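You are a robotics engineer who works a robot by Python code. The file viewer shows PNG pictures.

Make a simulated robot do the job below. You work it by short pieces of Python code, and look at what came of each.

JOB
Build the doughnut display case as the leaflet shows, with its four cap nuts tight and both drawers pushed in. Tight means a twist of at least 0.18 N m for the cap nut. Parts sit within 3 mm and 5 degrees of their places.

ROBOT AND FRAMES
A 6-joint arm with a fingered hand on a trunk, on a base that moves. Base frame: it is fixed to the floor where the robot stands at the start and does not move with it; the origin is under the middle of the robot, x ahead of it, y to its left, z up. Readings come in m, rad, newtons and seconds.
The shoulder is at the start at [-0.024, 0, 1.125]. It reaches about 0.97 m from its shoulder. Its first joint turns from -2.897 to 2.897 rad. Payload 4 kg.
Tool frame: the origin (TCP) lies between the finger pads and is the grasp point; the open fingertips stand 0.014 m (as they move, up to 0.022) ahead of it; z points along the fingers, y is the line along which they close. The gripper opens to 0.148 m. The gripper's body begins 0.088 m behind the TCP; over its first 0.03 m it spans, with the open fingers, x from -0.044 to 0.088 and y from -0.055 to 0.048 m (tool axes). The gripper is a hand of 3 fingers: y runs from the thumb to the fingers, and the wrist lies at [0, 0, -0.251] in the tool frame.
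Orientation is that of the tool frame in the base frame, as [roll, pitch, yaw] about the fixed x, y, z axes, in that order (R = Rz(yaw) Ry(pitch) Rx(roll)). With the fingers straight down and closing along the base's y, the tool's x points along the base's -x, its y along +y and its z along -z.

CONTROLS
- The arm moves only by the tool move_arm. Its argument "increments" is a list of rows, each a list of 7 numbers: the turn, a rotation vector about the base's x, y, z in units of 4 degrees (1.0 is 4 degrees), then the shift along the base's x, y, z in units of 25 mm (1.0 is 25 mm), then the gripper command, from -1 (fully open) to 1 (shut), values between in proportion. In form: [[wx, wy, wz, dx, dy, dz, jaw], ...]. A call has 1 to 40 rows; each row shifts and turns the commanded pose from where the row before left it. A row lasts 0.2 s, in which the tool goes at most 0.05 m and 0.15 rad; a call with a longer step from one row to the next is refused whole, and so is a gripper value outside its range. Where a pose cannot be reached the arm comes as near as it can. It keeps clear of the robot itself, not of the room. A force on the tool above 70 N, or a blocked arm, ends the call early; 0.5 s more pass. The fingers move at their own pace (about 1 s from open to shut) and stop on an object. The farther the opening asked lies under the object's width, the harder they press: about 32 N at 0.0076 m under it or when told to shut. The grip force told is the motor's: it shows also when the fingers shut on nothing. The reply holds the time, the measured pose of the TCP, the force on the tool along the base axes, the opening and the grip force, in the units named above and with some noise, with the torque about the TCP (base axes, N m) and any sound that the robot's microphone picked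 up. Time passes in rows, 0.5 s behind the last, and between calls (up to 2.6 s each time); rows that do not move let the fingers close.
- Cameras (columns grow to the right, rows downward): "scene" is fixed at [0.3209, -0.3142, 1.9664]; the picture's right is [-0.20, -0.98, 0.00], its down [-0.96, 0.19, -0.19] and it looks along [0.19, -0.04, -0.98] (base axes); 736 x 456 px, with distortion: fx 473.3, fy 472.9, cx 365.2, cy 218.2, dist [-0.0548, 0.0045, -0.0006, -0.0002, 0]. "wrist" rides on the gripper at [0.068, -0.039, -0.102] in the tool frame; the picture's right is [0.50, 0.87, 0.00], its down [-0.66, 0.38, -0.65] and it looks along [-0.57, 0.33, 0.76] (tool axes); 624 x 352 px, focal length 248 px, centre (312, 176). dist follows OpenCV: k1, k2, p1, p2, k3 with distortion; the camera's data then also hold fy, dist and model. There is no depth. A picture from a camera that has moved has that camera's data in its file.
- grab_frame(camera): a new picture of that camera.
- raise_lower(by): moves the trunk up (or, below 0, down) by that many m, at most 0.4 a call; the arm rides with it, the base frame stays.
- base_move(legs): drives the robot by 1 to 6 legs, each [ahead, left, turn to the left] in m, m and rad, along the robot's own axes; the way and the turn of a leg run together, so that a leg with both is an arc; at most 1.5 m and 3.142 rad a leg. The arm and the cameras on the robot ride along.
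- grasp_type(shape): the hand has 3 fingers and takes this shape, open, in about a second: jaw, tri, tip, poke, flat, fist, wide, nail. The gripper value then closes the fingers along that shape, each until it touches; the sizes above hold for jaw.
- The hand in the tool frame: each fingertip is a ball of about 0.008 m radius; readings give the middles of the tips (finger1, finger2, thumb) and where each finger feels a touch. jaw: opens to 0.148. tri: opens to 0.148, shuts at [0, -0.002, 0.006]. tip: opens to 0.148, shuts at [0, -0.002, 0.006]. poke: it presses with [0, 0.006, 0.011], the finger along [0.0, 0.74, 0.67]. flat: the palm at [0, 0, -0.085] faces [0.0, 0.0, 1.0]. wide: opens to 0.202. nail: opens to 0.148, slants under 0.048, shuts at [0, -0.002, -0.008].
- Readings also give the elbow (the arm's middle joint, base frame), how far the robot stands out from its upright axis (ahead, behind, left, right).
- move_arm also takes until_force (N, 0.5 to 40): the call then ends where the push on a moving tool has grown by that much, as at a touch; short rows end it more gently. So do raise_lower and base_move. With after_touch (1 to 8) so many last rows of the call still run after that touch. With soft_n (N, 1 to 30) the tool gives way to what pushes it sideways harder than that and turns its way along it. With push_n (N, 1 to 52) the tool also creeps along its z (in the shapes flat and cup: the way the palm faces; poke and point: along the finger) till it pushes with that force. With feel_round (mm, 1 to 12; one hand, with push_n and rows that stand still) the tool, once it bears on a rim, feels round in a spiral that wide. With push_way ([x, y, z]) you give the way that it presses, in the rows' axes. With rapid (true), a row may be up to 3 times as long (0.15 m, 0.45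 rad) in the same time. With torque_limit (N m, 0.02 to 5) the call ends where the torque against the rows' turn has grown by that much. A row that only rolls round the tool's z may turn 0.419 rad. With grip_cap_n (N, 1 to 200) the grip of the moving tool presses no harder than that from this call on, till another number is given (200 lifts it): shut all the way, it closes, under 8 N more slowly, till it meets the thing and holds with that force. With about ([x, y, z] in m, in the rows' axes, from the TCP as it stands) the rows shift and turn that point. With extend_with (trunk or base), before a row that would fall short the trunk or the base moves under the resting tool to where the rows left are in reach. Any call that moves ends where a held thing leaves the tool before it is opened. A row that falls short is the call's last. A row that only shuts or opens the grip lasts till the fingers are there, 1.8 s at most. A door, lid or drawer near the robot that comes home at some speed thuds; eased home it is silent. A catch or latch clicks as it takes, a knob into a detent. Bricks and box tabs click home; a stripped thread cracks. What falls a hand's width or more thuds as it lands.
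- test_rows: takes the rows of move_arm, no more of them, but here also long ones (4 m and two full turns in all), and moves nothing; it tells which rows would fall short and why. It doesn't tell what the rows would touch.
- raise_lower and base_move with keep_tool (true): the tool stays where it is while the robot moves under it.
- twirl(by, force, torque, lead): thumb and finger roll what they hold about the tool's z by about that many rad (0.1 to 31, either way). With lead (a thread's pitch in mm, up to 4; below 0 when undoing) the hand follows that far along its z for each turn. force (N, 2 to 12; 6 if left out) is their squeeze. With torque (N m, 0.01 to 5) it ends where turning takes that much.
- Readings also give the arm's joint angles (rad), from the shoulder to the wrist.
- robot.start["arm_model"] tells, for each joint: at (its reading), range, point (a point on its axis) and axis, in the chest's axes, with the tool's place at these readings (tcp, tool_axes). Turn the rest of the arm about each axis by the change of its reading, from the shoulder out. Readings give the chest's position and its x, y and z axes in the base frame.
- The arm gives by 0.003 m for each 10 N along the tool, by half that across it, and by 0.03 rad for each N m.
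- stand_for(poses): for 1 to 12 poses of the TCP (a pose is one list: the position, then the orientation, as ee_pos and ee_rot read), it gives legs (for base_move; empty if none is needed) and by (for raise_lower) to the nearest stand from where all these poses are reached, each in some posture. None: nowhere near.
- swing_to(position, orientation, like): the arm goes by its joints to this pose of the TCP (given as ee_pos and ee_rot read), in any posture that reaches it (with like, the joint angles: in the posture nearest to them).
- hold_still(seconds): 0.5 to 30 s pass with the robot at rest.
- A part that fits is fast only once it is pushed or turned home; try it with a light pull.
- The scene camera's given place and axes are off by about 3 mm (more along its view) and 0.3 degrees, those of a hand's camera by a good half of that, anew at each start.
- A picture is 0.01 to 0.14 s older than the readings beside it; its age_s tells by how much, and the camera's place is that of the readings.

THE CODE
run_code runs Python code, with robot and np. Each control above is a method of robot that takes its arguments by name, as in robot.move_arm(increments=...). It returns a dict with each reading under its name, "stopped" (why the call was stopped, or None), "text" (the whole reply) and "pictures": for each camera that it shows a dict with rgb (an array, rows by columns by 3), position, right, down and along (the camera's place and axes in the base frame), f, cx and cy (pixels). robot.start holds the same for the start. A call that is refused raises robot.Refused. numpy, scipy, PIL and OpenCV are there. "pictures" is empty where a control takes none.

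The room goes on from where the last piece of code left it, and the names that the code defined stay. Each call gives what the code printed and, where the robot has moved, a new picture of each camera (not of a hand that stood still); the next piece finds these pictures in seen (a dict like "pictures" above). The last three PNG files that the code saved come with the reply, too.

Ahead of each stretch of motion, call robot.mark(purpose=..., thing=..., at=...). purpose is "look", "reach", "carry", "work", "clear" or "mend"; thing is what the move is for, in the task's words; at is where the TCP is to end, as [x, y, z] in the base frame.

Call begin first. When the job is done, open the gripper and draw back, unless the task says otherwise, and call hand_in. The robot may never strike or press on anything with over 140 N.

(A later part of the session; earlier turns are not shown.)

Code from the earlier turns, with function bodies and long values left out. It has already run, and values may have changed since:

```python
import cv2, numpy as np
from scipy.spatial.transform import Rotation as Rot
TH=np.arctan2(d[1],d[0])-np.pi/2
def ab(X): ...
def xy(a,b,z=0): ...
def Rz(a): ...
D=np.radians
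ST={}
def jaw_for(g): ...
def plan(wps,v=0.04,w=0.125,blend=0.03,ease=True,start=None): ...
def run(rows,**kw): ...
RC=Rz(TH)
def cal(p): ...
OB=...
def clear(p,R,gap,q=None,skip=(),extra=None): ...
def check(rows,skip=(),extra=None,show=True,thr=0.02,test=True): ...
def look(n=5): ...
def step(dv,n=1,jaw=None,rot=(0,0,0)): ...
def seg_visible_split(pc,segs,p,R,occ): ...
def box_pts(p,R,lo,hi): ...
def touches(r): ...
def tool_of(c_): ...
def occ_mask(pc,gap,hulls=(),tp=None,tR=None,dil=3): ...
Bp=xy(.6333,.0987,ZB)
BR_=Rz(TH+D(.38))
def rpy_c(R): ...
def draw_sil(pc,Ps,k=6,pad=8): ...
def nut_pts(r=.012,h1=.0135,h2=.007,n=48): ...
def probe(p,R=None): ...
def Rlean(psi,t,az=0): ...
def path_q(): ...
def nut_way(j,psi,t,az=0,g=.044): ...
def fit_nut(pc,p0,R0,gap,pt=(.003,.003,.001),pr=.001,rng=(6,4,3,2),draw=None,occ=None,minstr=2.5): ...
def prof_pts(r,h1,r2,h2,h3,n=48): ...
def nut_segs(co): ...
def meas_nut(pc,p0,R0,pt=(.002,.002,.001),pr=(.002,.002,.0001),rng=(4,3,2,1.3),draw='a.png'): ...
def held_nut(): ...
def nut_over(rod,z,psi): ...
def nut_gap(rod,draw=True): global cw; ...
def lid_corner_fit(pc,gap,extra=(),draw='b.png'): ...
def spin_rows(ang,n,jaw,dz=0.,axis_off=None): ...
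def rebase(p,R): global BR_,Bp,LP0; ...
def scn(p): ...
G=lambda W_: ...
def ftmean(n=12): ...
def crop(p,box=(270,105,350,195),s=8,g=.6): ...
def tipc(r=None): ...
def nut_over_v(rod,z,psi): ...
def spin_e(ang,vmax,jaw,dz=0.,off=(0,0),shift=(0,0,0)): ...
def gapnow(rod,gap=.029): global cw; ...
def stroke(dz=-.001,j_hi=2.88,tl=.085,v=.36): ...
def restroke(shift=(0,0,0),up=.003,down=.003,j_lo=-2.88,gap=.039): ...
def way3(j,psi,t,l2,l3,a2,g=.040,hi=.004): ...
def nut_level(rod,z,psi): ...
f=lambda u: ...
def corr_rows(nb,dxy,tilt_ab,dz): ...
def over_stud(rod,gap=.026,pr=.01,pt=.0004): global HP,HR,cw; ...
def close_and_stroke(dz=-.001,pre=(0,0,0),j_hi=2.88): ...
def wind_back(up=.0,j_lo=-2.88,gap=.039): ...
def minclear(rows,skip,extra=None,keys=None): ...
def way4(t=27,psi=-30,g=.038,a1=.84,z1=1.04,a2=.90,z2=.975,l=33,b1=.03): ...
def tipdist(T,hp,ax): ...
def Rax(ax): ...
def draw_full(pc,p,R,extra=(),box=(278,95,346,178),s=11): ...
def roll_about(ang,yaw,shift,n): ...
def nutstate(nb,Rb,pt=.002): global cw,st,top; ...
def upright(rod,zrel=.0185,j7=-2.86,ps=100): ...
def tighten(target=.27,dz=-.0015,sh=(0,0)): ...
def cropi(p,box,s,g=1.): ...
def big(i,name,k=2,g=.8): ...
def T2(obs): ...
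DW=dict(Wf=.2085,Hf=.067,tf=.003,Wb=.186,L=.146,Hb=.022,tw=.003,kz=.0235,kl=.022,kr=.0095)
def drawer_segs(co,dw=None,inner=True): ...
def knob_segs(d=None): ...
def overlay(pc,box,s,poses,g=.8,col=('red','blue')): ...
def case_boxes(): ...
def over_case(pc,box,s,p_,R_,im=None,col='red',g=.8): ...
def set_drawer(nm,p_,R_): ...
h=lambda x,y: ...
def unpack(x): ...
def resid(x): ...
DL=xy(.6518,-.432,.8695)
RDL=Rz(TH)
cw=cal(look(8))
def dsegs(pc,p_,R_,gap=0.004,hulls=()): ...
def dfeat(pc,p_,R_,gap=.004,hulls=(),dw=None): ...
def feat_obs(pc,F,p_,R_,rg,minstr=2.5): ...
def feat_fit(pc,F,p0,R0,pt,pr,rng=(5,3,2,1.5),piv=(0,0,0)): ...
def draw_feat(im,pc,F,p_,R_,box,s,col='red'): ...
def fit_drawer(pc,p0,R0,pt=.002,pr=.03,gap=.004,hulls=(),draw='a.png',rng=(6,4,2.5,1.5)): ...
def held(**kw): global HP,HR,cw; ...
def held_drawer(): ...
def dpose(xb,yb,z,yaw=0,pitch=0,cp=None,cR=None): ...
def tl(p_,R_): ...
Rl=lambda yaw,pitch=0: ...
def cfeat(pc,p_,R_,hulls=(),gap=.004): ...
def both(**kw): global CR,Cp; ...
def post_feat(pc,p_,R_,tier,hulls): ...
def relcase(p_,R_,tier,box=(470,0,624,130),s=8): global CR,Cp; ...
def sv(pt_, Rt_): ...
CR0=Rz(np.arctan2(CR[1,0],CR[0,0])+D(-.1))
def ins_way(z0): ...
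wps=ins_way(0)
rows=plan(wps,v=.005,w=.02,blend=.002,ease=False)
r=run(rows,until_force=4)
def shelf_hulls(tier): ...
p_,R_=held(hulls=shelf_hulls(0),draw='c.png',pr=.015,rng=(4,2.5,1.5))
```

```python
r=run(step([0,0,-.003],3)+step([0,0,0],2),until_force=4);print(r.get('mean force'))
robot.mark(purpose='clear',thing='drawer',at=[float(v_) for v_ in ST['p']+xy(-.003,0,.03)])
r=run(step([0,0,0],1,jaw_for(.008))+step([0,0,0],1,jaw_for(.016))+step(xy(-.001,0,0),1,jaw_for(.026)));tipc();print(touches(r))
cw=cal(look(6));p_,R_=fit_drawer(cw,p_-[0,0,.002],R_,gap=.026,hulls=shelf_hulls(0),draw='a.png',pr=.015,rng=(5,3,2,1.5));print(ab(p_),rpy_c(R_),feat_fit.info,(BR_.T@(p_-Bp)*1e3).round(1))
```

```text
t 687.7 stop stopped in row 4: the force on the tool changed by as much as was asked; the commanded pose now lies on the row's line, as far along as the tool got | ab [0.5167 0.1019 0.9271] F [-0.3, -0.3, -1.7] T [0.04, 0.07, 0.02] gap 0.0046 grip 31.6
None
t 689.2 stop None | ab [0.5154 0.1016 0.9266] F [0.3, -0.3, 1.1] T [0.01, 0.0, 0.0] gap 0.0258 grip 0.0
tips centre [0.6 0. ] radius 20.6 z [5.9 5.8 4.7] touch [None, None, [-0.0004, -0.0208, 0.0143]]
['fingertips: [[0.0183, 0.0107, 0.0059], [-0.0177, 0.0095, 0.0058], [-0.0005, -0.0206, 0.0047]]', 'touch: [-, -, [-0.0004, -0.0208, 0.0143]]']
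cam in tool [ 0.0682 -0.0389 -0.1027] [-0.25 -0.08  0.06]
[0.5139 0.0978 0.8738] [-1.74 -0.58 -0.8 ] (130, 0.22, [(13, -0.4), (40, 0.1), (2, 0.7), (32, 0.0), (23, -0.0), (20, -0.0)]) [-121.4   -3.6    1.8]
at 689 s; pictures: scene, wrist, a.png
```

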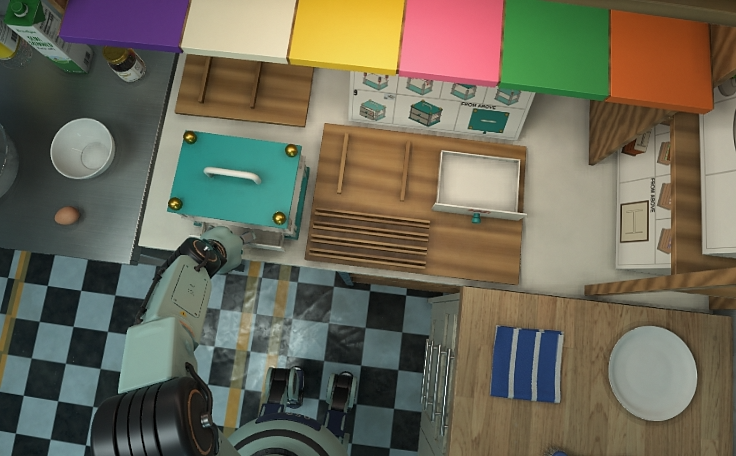

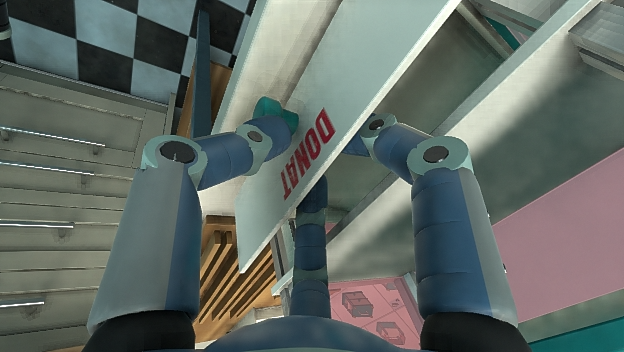

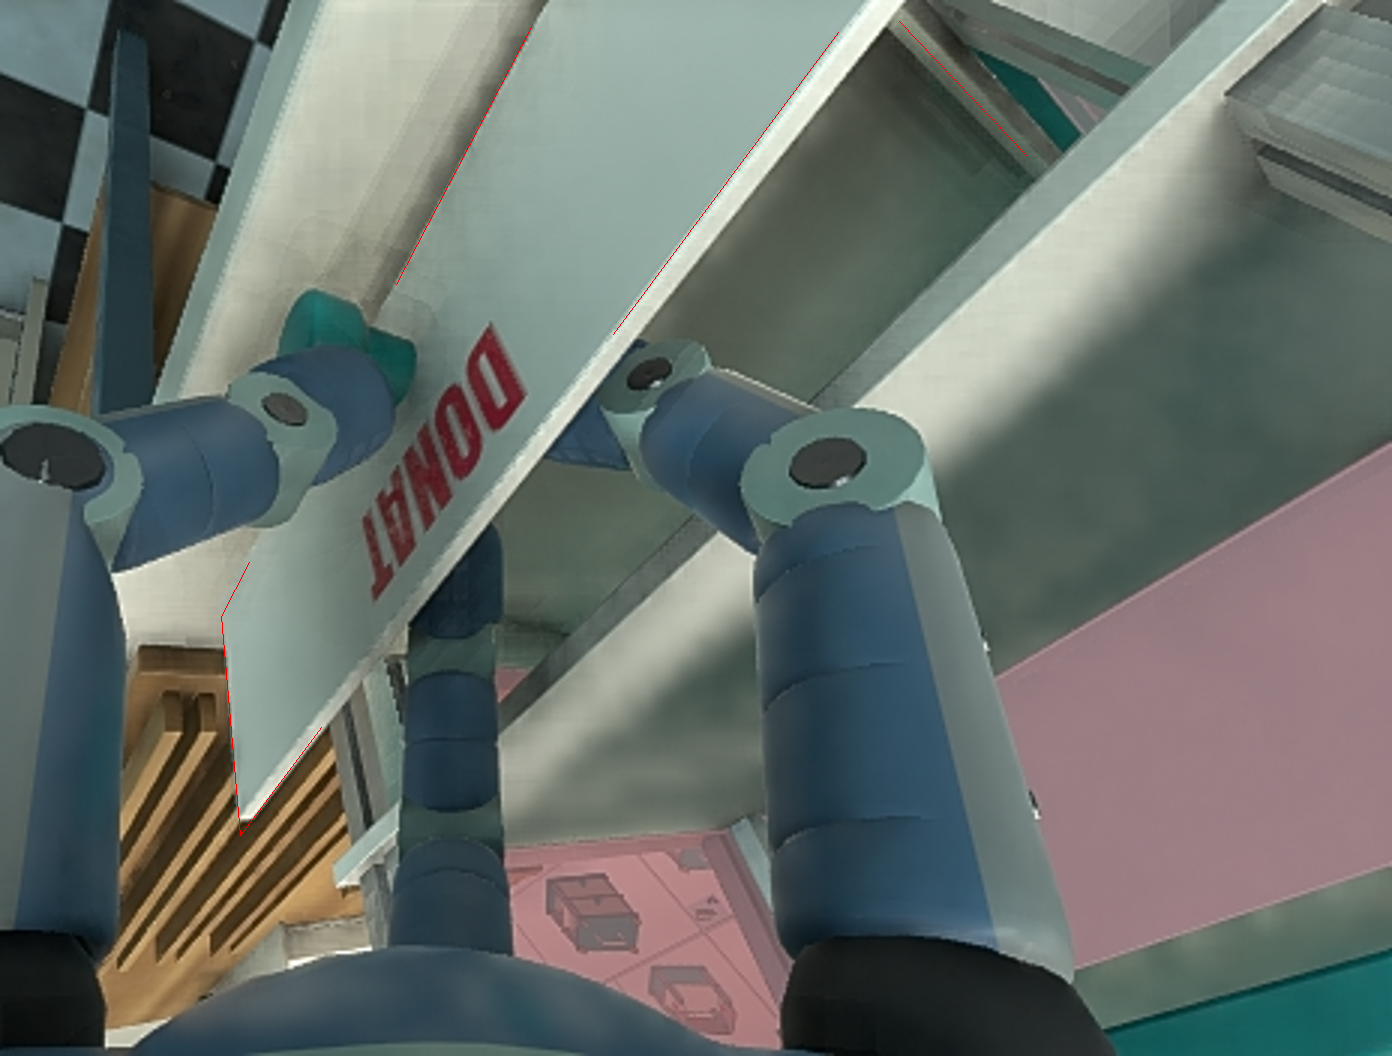

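```python
def push_way(front_x,z0,lean=18):
    Rp=BR_@Rz(-TH)@Rlean(-90,lean);p0=ST['p'].copy();cs_=lambda x,z:Bp+BR_@[x,0,z]
    kx=front_x-DW['kl'];zk=z0+DW['kz']+.006
    return [(p0+BR_@[-.001,0,.012],None,jaw_for(.026)),(p0+BR_@[-.002,0,.033],Rp,jaw_for(.024)),(cs_(kx-.022,p0[2]-Bp[2]+.033),Rp,jaw_for(.006)),(cs_(kx-.032,zk+.012),Rp,jaw_for(0.)),(cs_(kx-.022,zk),Rp,jaw_for(0.))],Rp
set_drawer('d1',Bp+BR_@[-.121,0,0],BR_)
wps,Rp=push_way(-.121,0);rows=plan(wps,v=.016,w=.06,blend=.012);check(rows,skip=('counter',),thr=.02);Q=path_q()
set_drawer('d1',Bp+BR_@[-.0875,0,0],BR_)
for x in(-.120,-.123,-.126): print(x,{k:(round(v_[0]*1e3,1),v_[1]) for k,v_ in clear(Bp+BR_@[x,0,.0275],Rp,0.).items() if v_[0]<.025})
```

```text
rows 11 ik 0.0 q [-0.43  0.37  0.    2.23 -0.97  0.23  1.39] step 0.12 | every row is in reach | near: {'shelf': (9, 'f2', 0), 'lid': (14, 'body', 0), 'd1f': (0, 'f1', 1), 'd1k': (5, 'th', 0)}
min j6 0.23 min j4 2.09 j5 -0.97 -0.49 j7 0.85 1.39
-0.12 {'counter': (22.8, 'th'), 'shelf': (8.2, 'f2'), 'lid': (16.1, 'body'), 'd1f': (9.9, 'f2'), 'd1b': (20.2, 'f1'), 'd1k': (-4.4, 'f1')}
-0.123 {'counter': (22.8, 'th'), 'shelf': (11.2, 'f2'), 'lid': (18.7, 'body'), 'd1f': (12.9, 'f2'), 'd1b': (23.1, 'f1'), 'd1k': (-1.4, 'f1')}
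-0.126 {'counter': (22.8, 'th'), 'shelf': (14.2, 'f1'), 'lid': (21.4, 'body'), 'd1f': (15.9, 'f1'), 'd1k': (1.5, 'f1')}
at 689 s; pictures: scene, wrist
```

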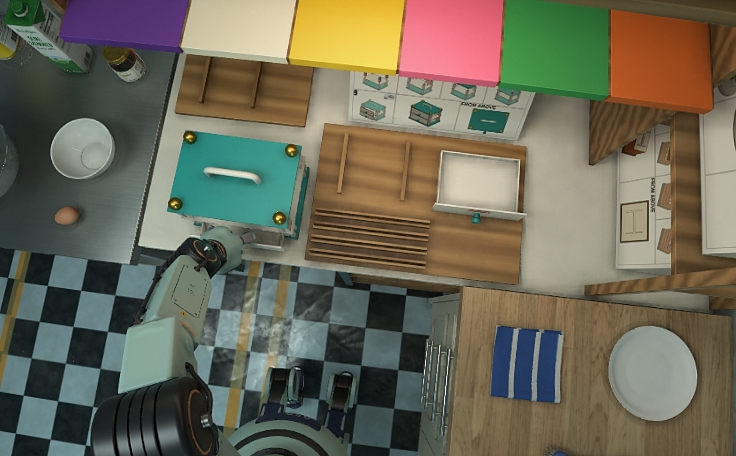

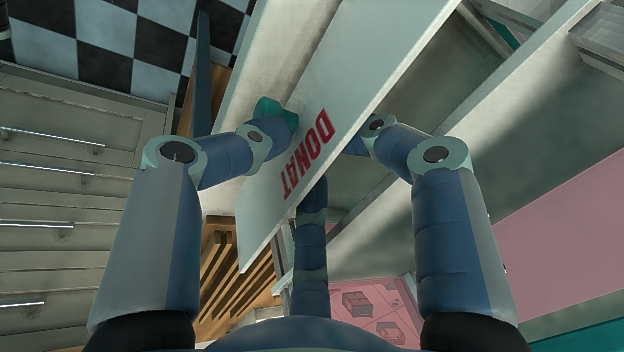

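```python
def push_way(front_x,z0,lean=18):
    Rp=BR_@Rz(-TH)@Rlean(-90,lean);p0=ST['p'].copy();cs_=lambda x,z:Bp+BR_@[x,0,z]
    kx=front_x-DW['kl'];zk=z0+DW['kz']+.006
    return [(p0+BR_@[.002,0,.012],None,jaw_for(.026)),(p0+BR_@[.002,0,.034],Rp,jaw_for(.026)),(cs_(kx-.022,p0[2]-Bp[2]+.034),Rp,jaw_for(.008)),(cs_(kx-.032,zk+.012),Rp,jaw_for(0.)),(cs_(kx-.022,zk),Rp,jaw_for(0.))],Rp
set_drawer('d1',Bp+BR_@[-.121,0,0],BR_)
wps,Rp=push_way(-.121,0);rows=plan(wps,v=.016,w=.06,blend=.009)
if check(rows,skip=('counter',),thr=.02):
    robot.mark(purpose='reach',thing='drawer',at=[float(v_) for v_ in wps[-1][0]])
    r=run(rows,grip_cap_n=8);tipc();print(r['fingertips'])
    cw=cal(look(6));im=overlay(cw,(0,0,624,352),2,[(Bp+BR_@[-.121,0,0],BR_)]);over_case(cw,(0,0,624,352),2,Bp,BR_,im,'blue').save('a.png')
```

```text
rows 11 ik 0.0 q [-0.43  0.37  0.    2.23 -0.97  0.23  1.39] step 0.12 | every row is in reach | near: {'shelf': (7, 'f2', 0), 'lid': (13, 'body', 0), 'd1f': (1, 'f1', 0), 'd1k': (5, 'th', 0)}
t 692.0 stop None | ab [0.4705 0.1039 0.8986] F [-0.6, -0.2, 0.3] T [-0.04, 0.02, -0.01] gap 0.0 grip 8.0
tips centre [ 0.1 -0.7] radius 6.5 z [6.3 7.  5.6] touch None
[[0.0053, 0.0032, 0.0063], [-0.0054, 0.0027, 0.007], [-0.0004, -0.0071, 0.0056]]
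cam in tool [ 0.0685 -0.0398 -0.1039] [-0.26 -0.01  0.05]
at 692 s; pictures: scene, wrist, a.png
```

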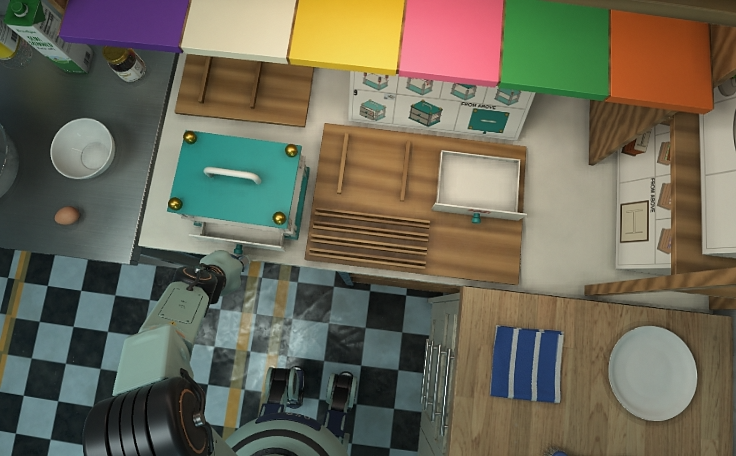

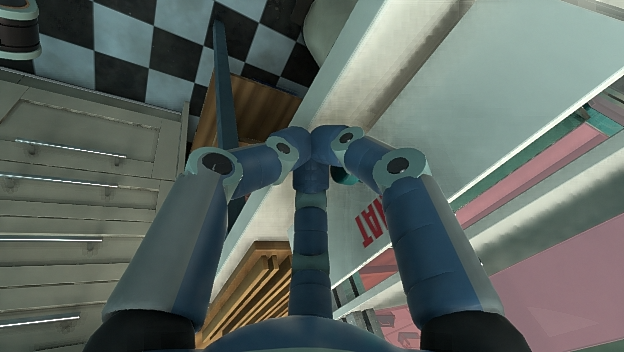

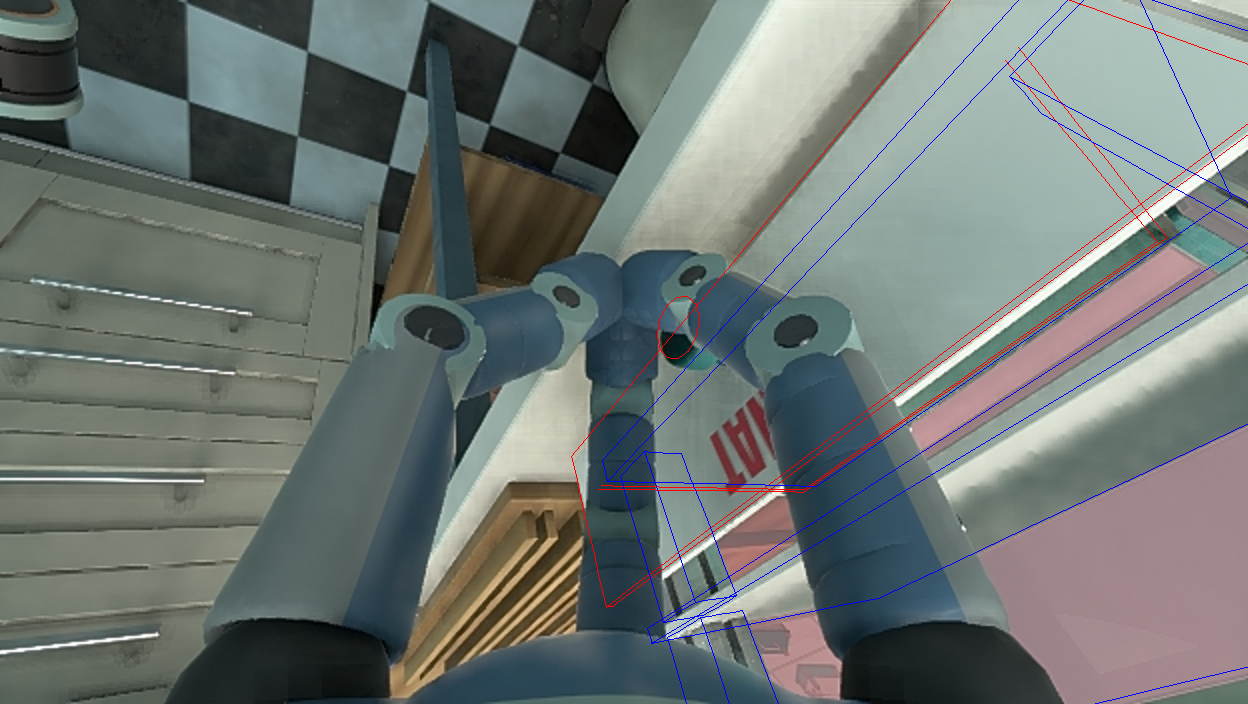

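```python
ex=BR_[:,0];x0=(BR_.T@(ST['p']-Bp))[0]
robot.mark(purpose='work',thing='drawer',at=[float(v_) for v_ in ST['p']+ex*.041])
r=run(step(ex*.036,8)+step(ex*.0132,11),until_force=4);tipc();print('TCP in case',(BR_.T@(ST['p']-Bp)*1e3).round(1),'from',round(x0*1e3,1),touches(r)[1:])
cw=cal(look(8));im=overlay(cw,(300,0,624,352),3,[(Bp+BR_@[-.0875,0,0],BR_)]);over_case(cw,(300,0,624,352),3,Bp,BR_,im,'blue').save('a.png');cropi(cw,(300,0,624,352),3,.8).save('b.png')
```

```text
t 695.7 stop stopped in row 16: the force on the tool changed by as much as was asked; the commanded pose now lies on the row's line, as far along as the tool got | ab [0.5127 0.102  0.9009] F [-1.9, 0.5, -0.6] T [0.01, 0.0, -0.01] gap 0.0 grip 8.0
tips centre [-0.5 -0.3] radius 6.8 z [6.3 6.9 5.6] touch None
TCP in case [-122.8    0.6   28.9] from -165.0 []
cam in tool [ 0.0667 -0.0398 -0.1021] [-0.21 -0.05  0.2 ]
at 696 s; pictures: scene, wrist, a.png, b.png
```

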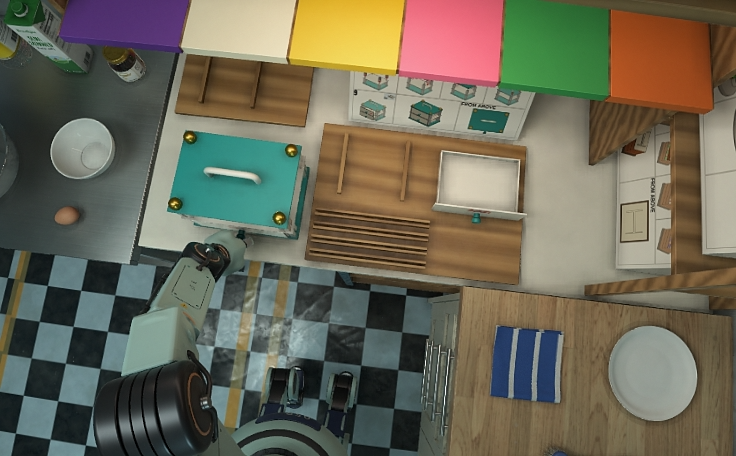

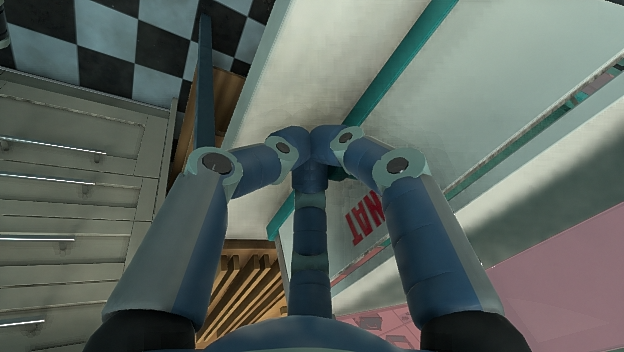

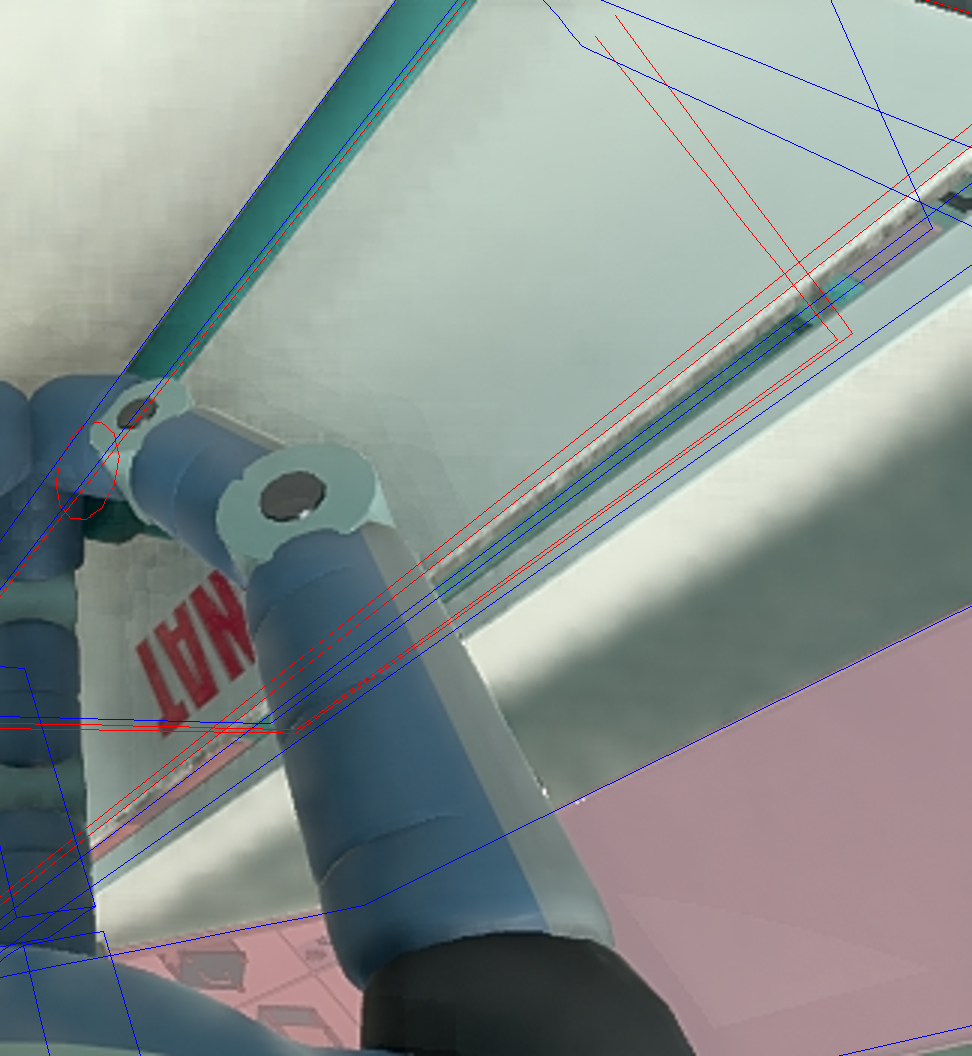

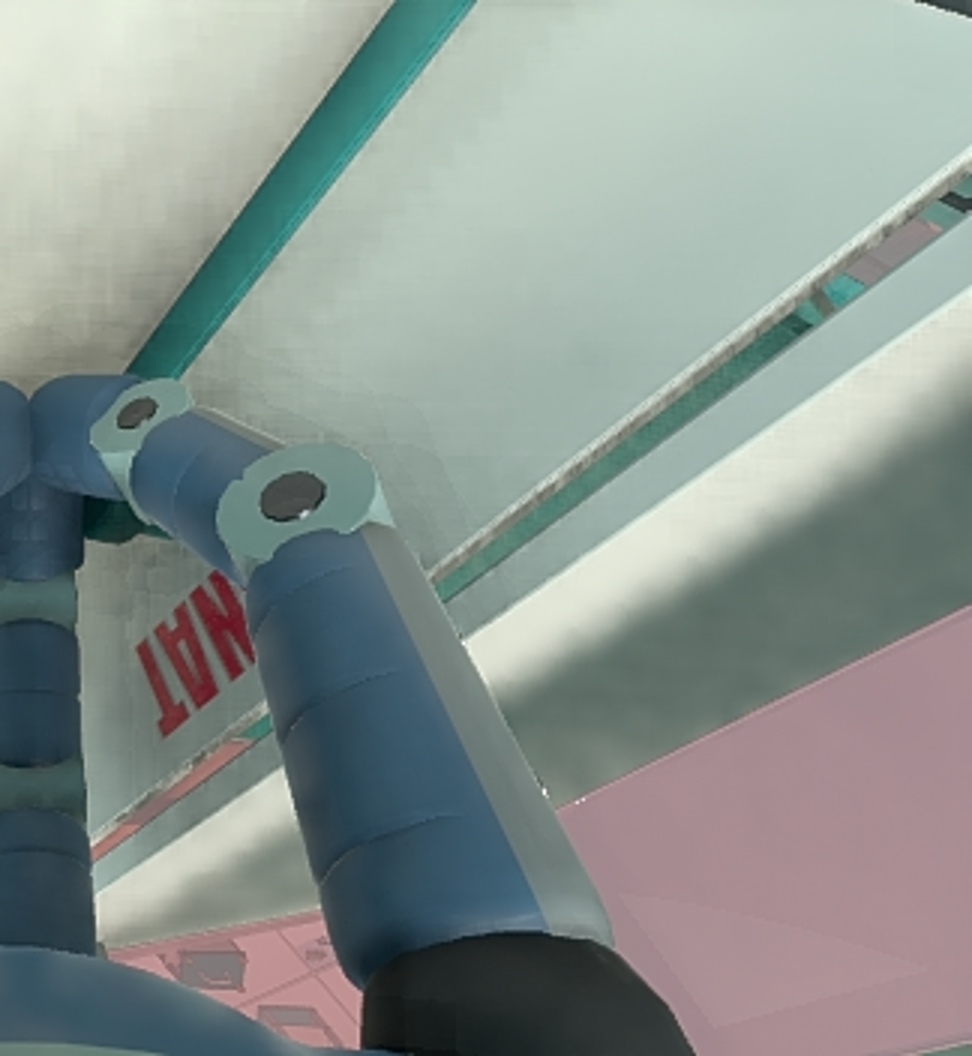

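```python
set_drawer('d1',Bp+BR_@[-.0875,0,0],BR_)
Rg=Rlean(-90,11);pg=DL+RDL@[.00175,0,DW['Hf']-.018]-Rg@[0,-.004,.005];pv=pg+xy(-.0012,0,.029)
p0=ST['p'].copy()
robot.mark(purpose='reach',thing='drawer',at=[float(v_) for v_ in pg])
wps=[(p0-ex*.03+[0,0,.004],None,jaw_for(.004)),(xy(.455,.0,.975),Rlean(-90,12),jaw_for(.02)),(xy(.50,-.2,1.02),Rlean(-90,10),jaw_for(.027)),(xy(.635,-.405,1.0),Rg,jaw_for(.028)),(pv+xy(-.001,0,.018),Rg),(pv,Rg)]
rows=plan(wps,v=.04,w=.1,blend=.04)
if check(rows,skip=('d1k',),thr=.025):
    Q=path_q();r=run(rows);tipc()
    cw=cal(look(8));tp,tR=tool_of(cw);p_,R_=fit_drawer(cw,DL,RDL,gap=.027,pr=.01);print(ab(p_),rpy_c(R_),feat_fit.info,'tp',ab(tp))
```

```text
rows 19 ik 0.0 q [ 0.61  0.91  0.    0.93  0.21  1.04 -0.68] step 0.31 | every row is in reach | near: {'shelf': (20, 'f2', 0), 'dLf': (9, 'f2', 18), 'd1f': (22, 'f2', 0)}
min j6 0.25 min j4 0.92 j5 -0.77 0.21 j7 -0.68 1.16
t 699.9 stop None | ab [ 0.6554 -0.4318  0.9523] F [0.6, 0.2, 0.3] T [-0.03, 0.02, 0.02] gap 0.0284 grip 0.1
tips centre [ 0.1 -0.4] radius 22.3 z [6.3 6.  5.7] touch None
cam in tool [ 0.0668 -0.0391 -0.1007] [-0.12 -0.15  0.05]
[ 0.651  -0.433   0.8694] [-0.17 -0.21 -0.03] (191, 0.1, [(29, -0.0), (40, 0.0), (24, -0.1), (16, -0.2), (30, -0.0), (4, -0.2), (10, 0.0), (10, 0.1), (28, -0.0)]) tp [ 0.6558 -0.4339  0.9514]
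at 700 s; pictures: scene, wrist, a.png
```

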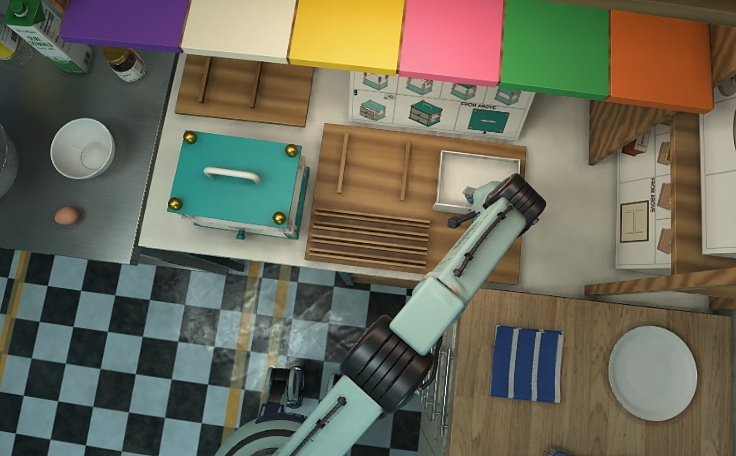

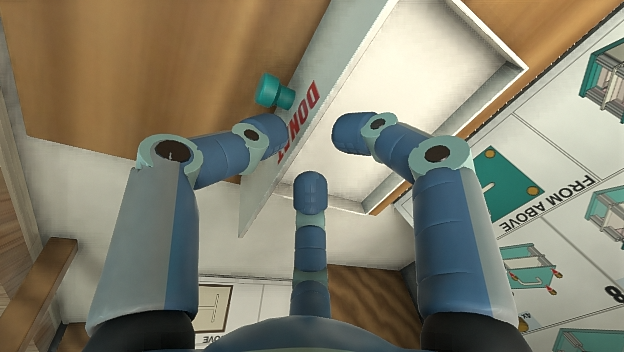

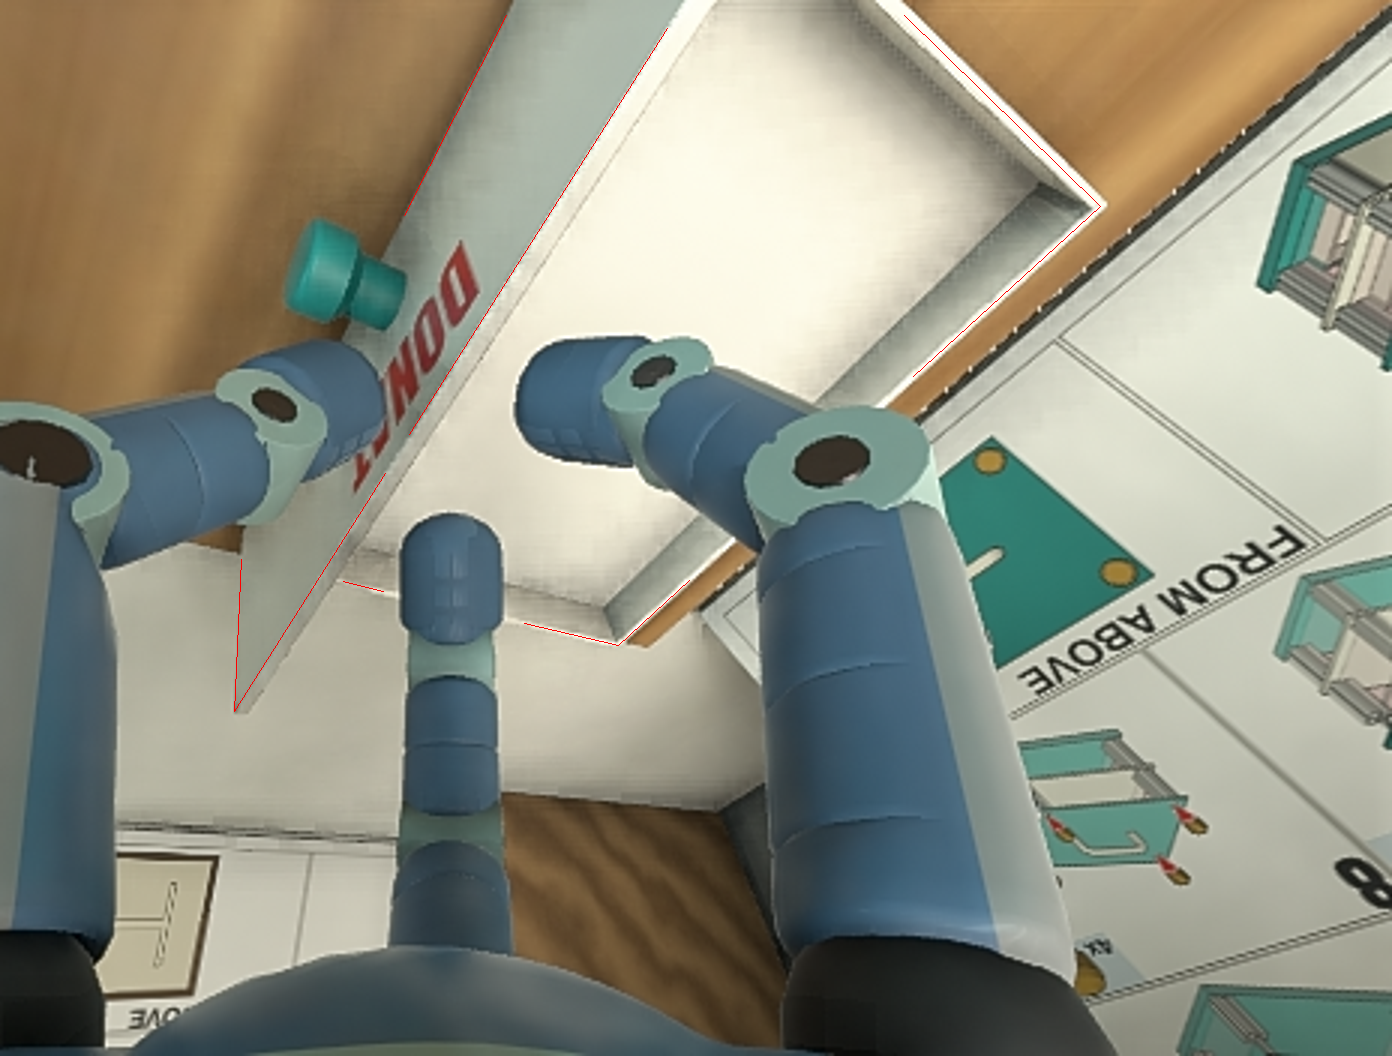

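```python
dv=(p_-tR@np.array([.0003,-.0156,.0517]))-tp;print((dv@RC*1e3).round(1))
rows=step(dv*.55,3,jaw_for(.028))+step(dv*.3,2,jaw_for(.024))+step(dv*.15,2,jaw_for(.021))
r=run(rows,until_force=4)
r=run(step([0,0,0],1,1.)+step([0,0,0],1,1.),grip_cap_n=200);tipc()
cw=cal(look(6));tp,tR=tool_of(cw);p_,R_=fit_drawer(cw,p_,R_,pr=.01);print(ab(p_),rpy_c(R_),feat_fit.info,(tR.T@(p_-tp)*1e3).round(1))
```

```text
[  0.6   1.2 -28.2]
t 701.8 stop None | ab [ 0.6553 -0.431   0.9232] F [-0.1, 0.5, 0.3] T [-0.02, -0.01, 0.0] gap 0.0199 grip 0.0
t 703.7 stop None | ab [ 0.6556 -0.4308  0.9242] F [-0.1, 0.0, -0.6] T [0.06, 0.09, 0.0] gap 0.0049 grip 31.6
tips centre [-0.6 -2. ] radius 8.1 z [5.  4.9 3.6] touch [None, None, [0.0006, -0.0054, 0.0045]]
cam in tool [ 0.0681 -0.0386 -0.1012] [-0.3  -0.03 -0.03]
[ 0.6516 -0.4318  0.872 ] [-0.35  0.85  0.14] (208, 0.1, [(24, -0.3), (39, 0.0), (1, 0.2), (32, -0.2), (24, -0.3), (38, 0.0), (11, 0.2), (7, 0.3), (32, 0.0)]) [  0.6 -14.9  50.2]
at 704 s; pictures: scene, wrist, a.png
```

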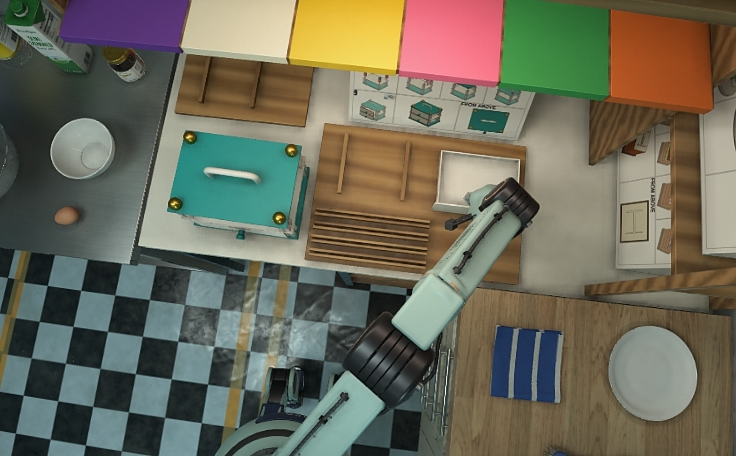

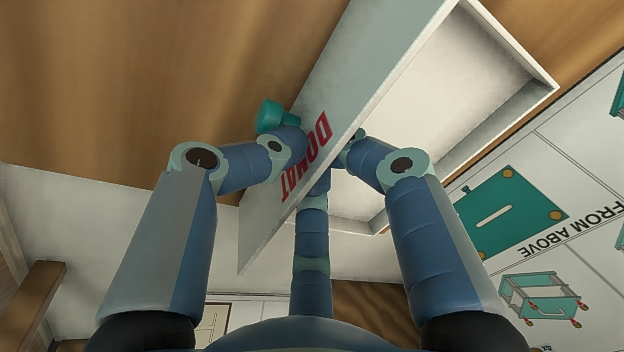

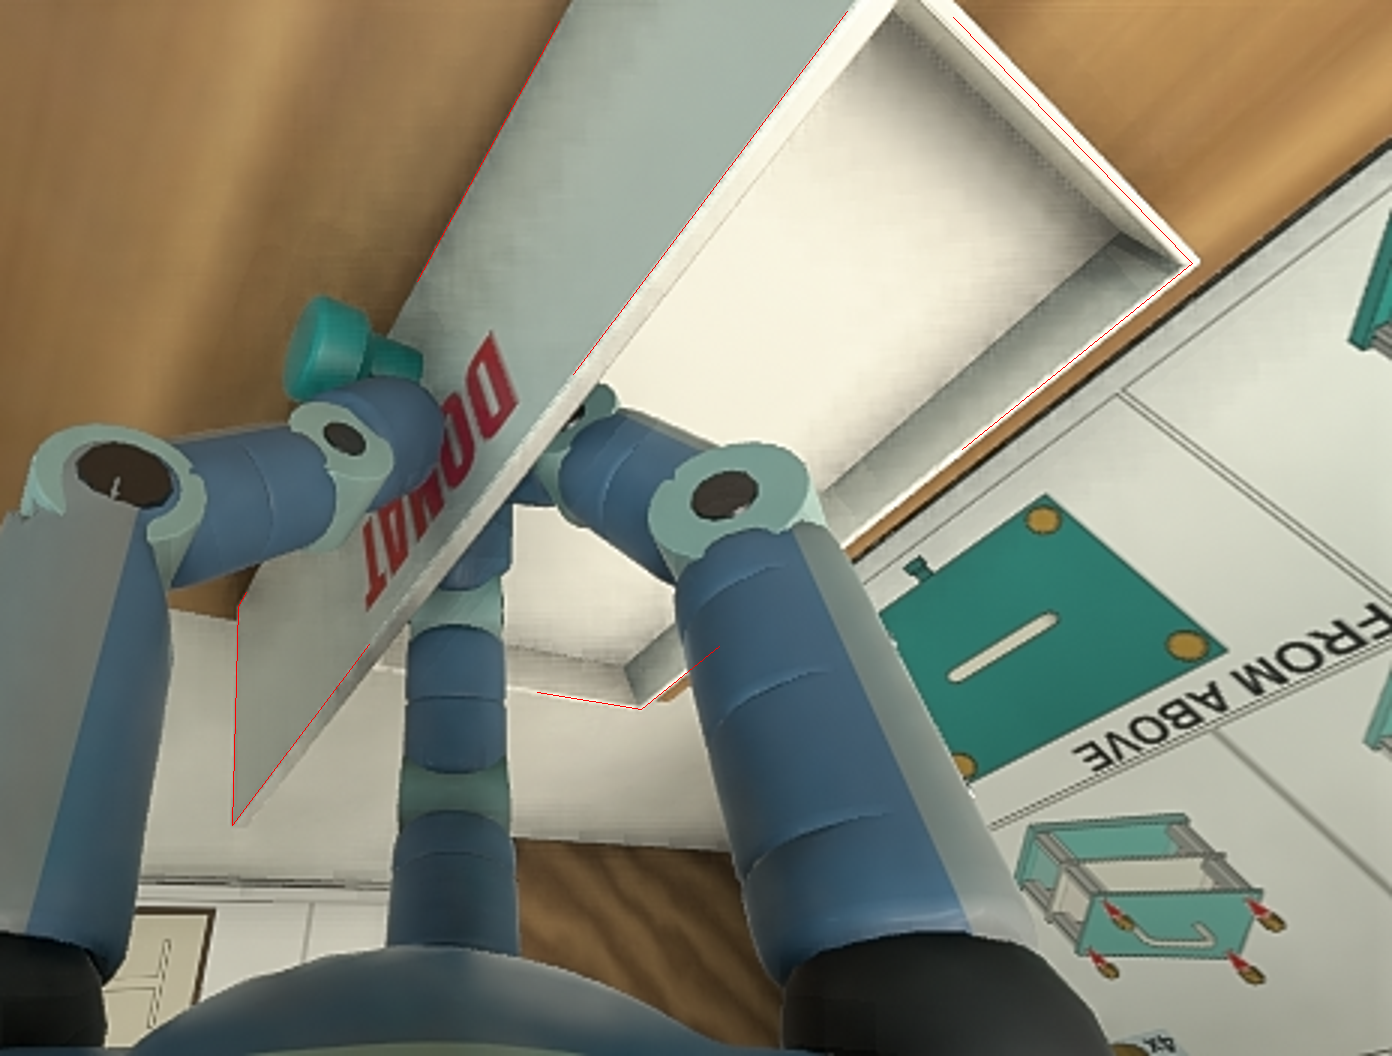

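```python
for k in('dLf','dLb','dLk'): OB.pop(k,None)
HR=Rlean(-90,17.5).T@Rz(TH);HP=np.array([.0005,-.020,.049])
wps=[tl(xy(.648,-.432,.895),Rl(0,4)),tl(xy(.642,-.425,.945),Rl(0,3)),tl(xy(.50,-.28,.975),Rl(-1,3)),tl(xy(.362,-.15,.975),Rl(-2,4)),tl(*dpose(-.120,-.05,.092,-3,2.5)),tl(*dpose(-.105,-.002,.077+.008,-3,1.3))]
rows=plan(wps,v=.028,w=.06,blend=.05)
robot.mark(purpose='carry',thing='drawer',at=[float(v_) for v_ in xy(.517,.1,1.004)])
if check(rows,skip=('counter',),extra=held_drawer(),thr=.025):
    Q=path_q();r=run(rows);tipc();print(ST['q']);p_,R_=held(draw='c.png');relcase(p_,R_,1)
```

```text
rows 28 ik 0.0 q [-0.58 -0.01  0.    2.34 -0.5   0.53  1.07] step 0.19 | every row is in reach | near: {'setFR': (24, 'held', 27), 'setFL': (15, 'held', 27), 'shelf': (13, 'held', 27), 'd1f': (21, 'held', 27)}
min j6 0.48 min j4 0.98 j5 -0.5 0.31 j7 -0.74 1.07
t 709.8 stop None | ab [0.3921 0.1083 1.0116] F [-0.9, 0.7, -2.5] T [0.05, 0.09, 0.03] gap 0.0058 grip 32.0
tips centre [ 1.4 -2. ] radius 7.0 z [5.  5.2 3.8] touch [None, [-0.0213, 0.0058, -0.0149], [0.0002, -0.005, 0.0053]]
[-0.583 -0.009  0.     2.344 -0.508  0.522  1.082]
cam in tool [ 0.0685 -0.0394 -0.102 ] [-0.15  0.07 -0.19]
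drawer [0.3883 0.1091 0.9602] rpy [ 0.54  1.11 -4.03] (193, 0.1, [(21, -0.3), (40, 0.0), (30, -0.1), (23, -0.2), (31, 0.0), (9, 0.3), (8, 0.5), (31, -0.0)]) in tool [  0.8 -18.5  48.6]
case [0.6358 0.0998 0.8716] [ 0.01 -0.   -1.12] (166, 0.16, [(25, -0.2), (22, 0.2), (13, 0.0), (13, 0.0), (9, -0.0), (39, -0.0), (5, 0.2), (40, 0.2)])
back corners in case: left [-98.1  92.   86.6] right [-107.7  -97.7   84.9] front mid [-247.7    4.5   88.6] rpy [ 0.53  1.12 -2.91]
at 710 s; pictures: scene, wrist, c.png, a.png, b.png
```

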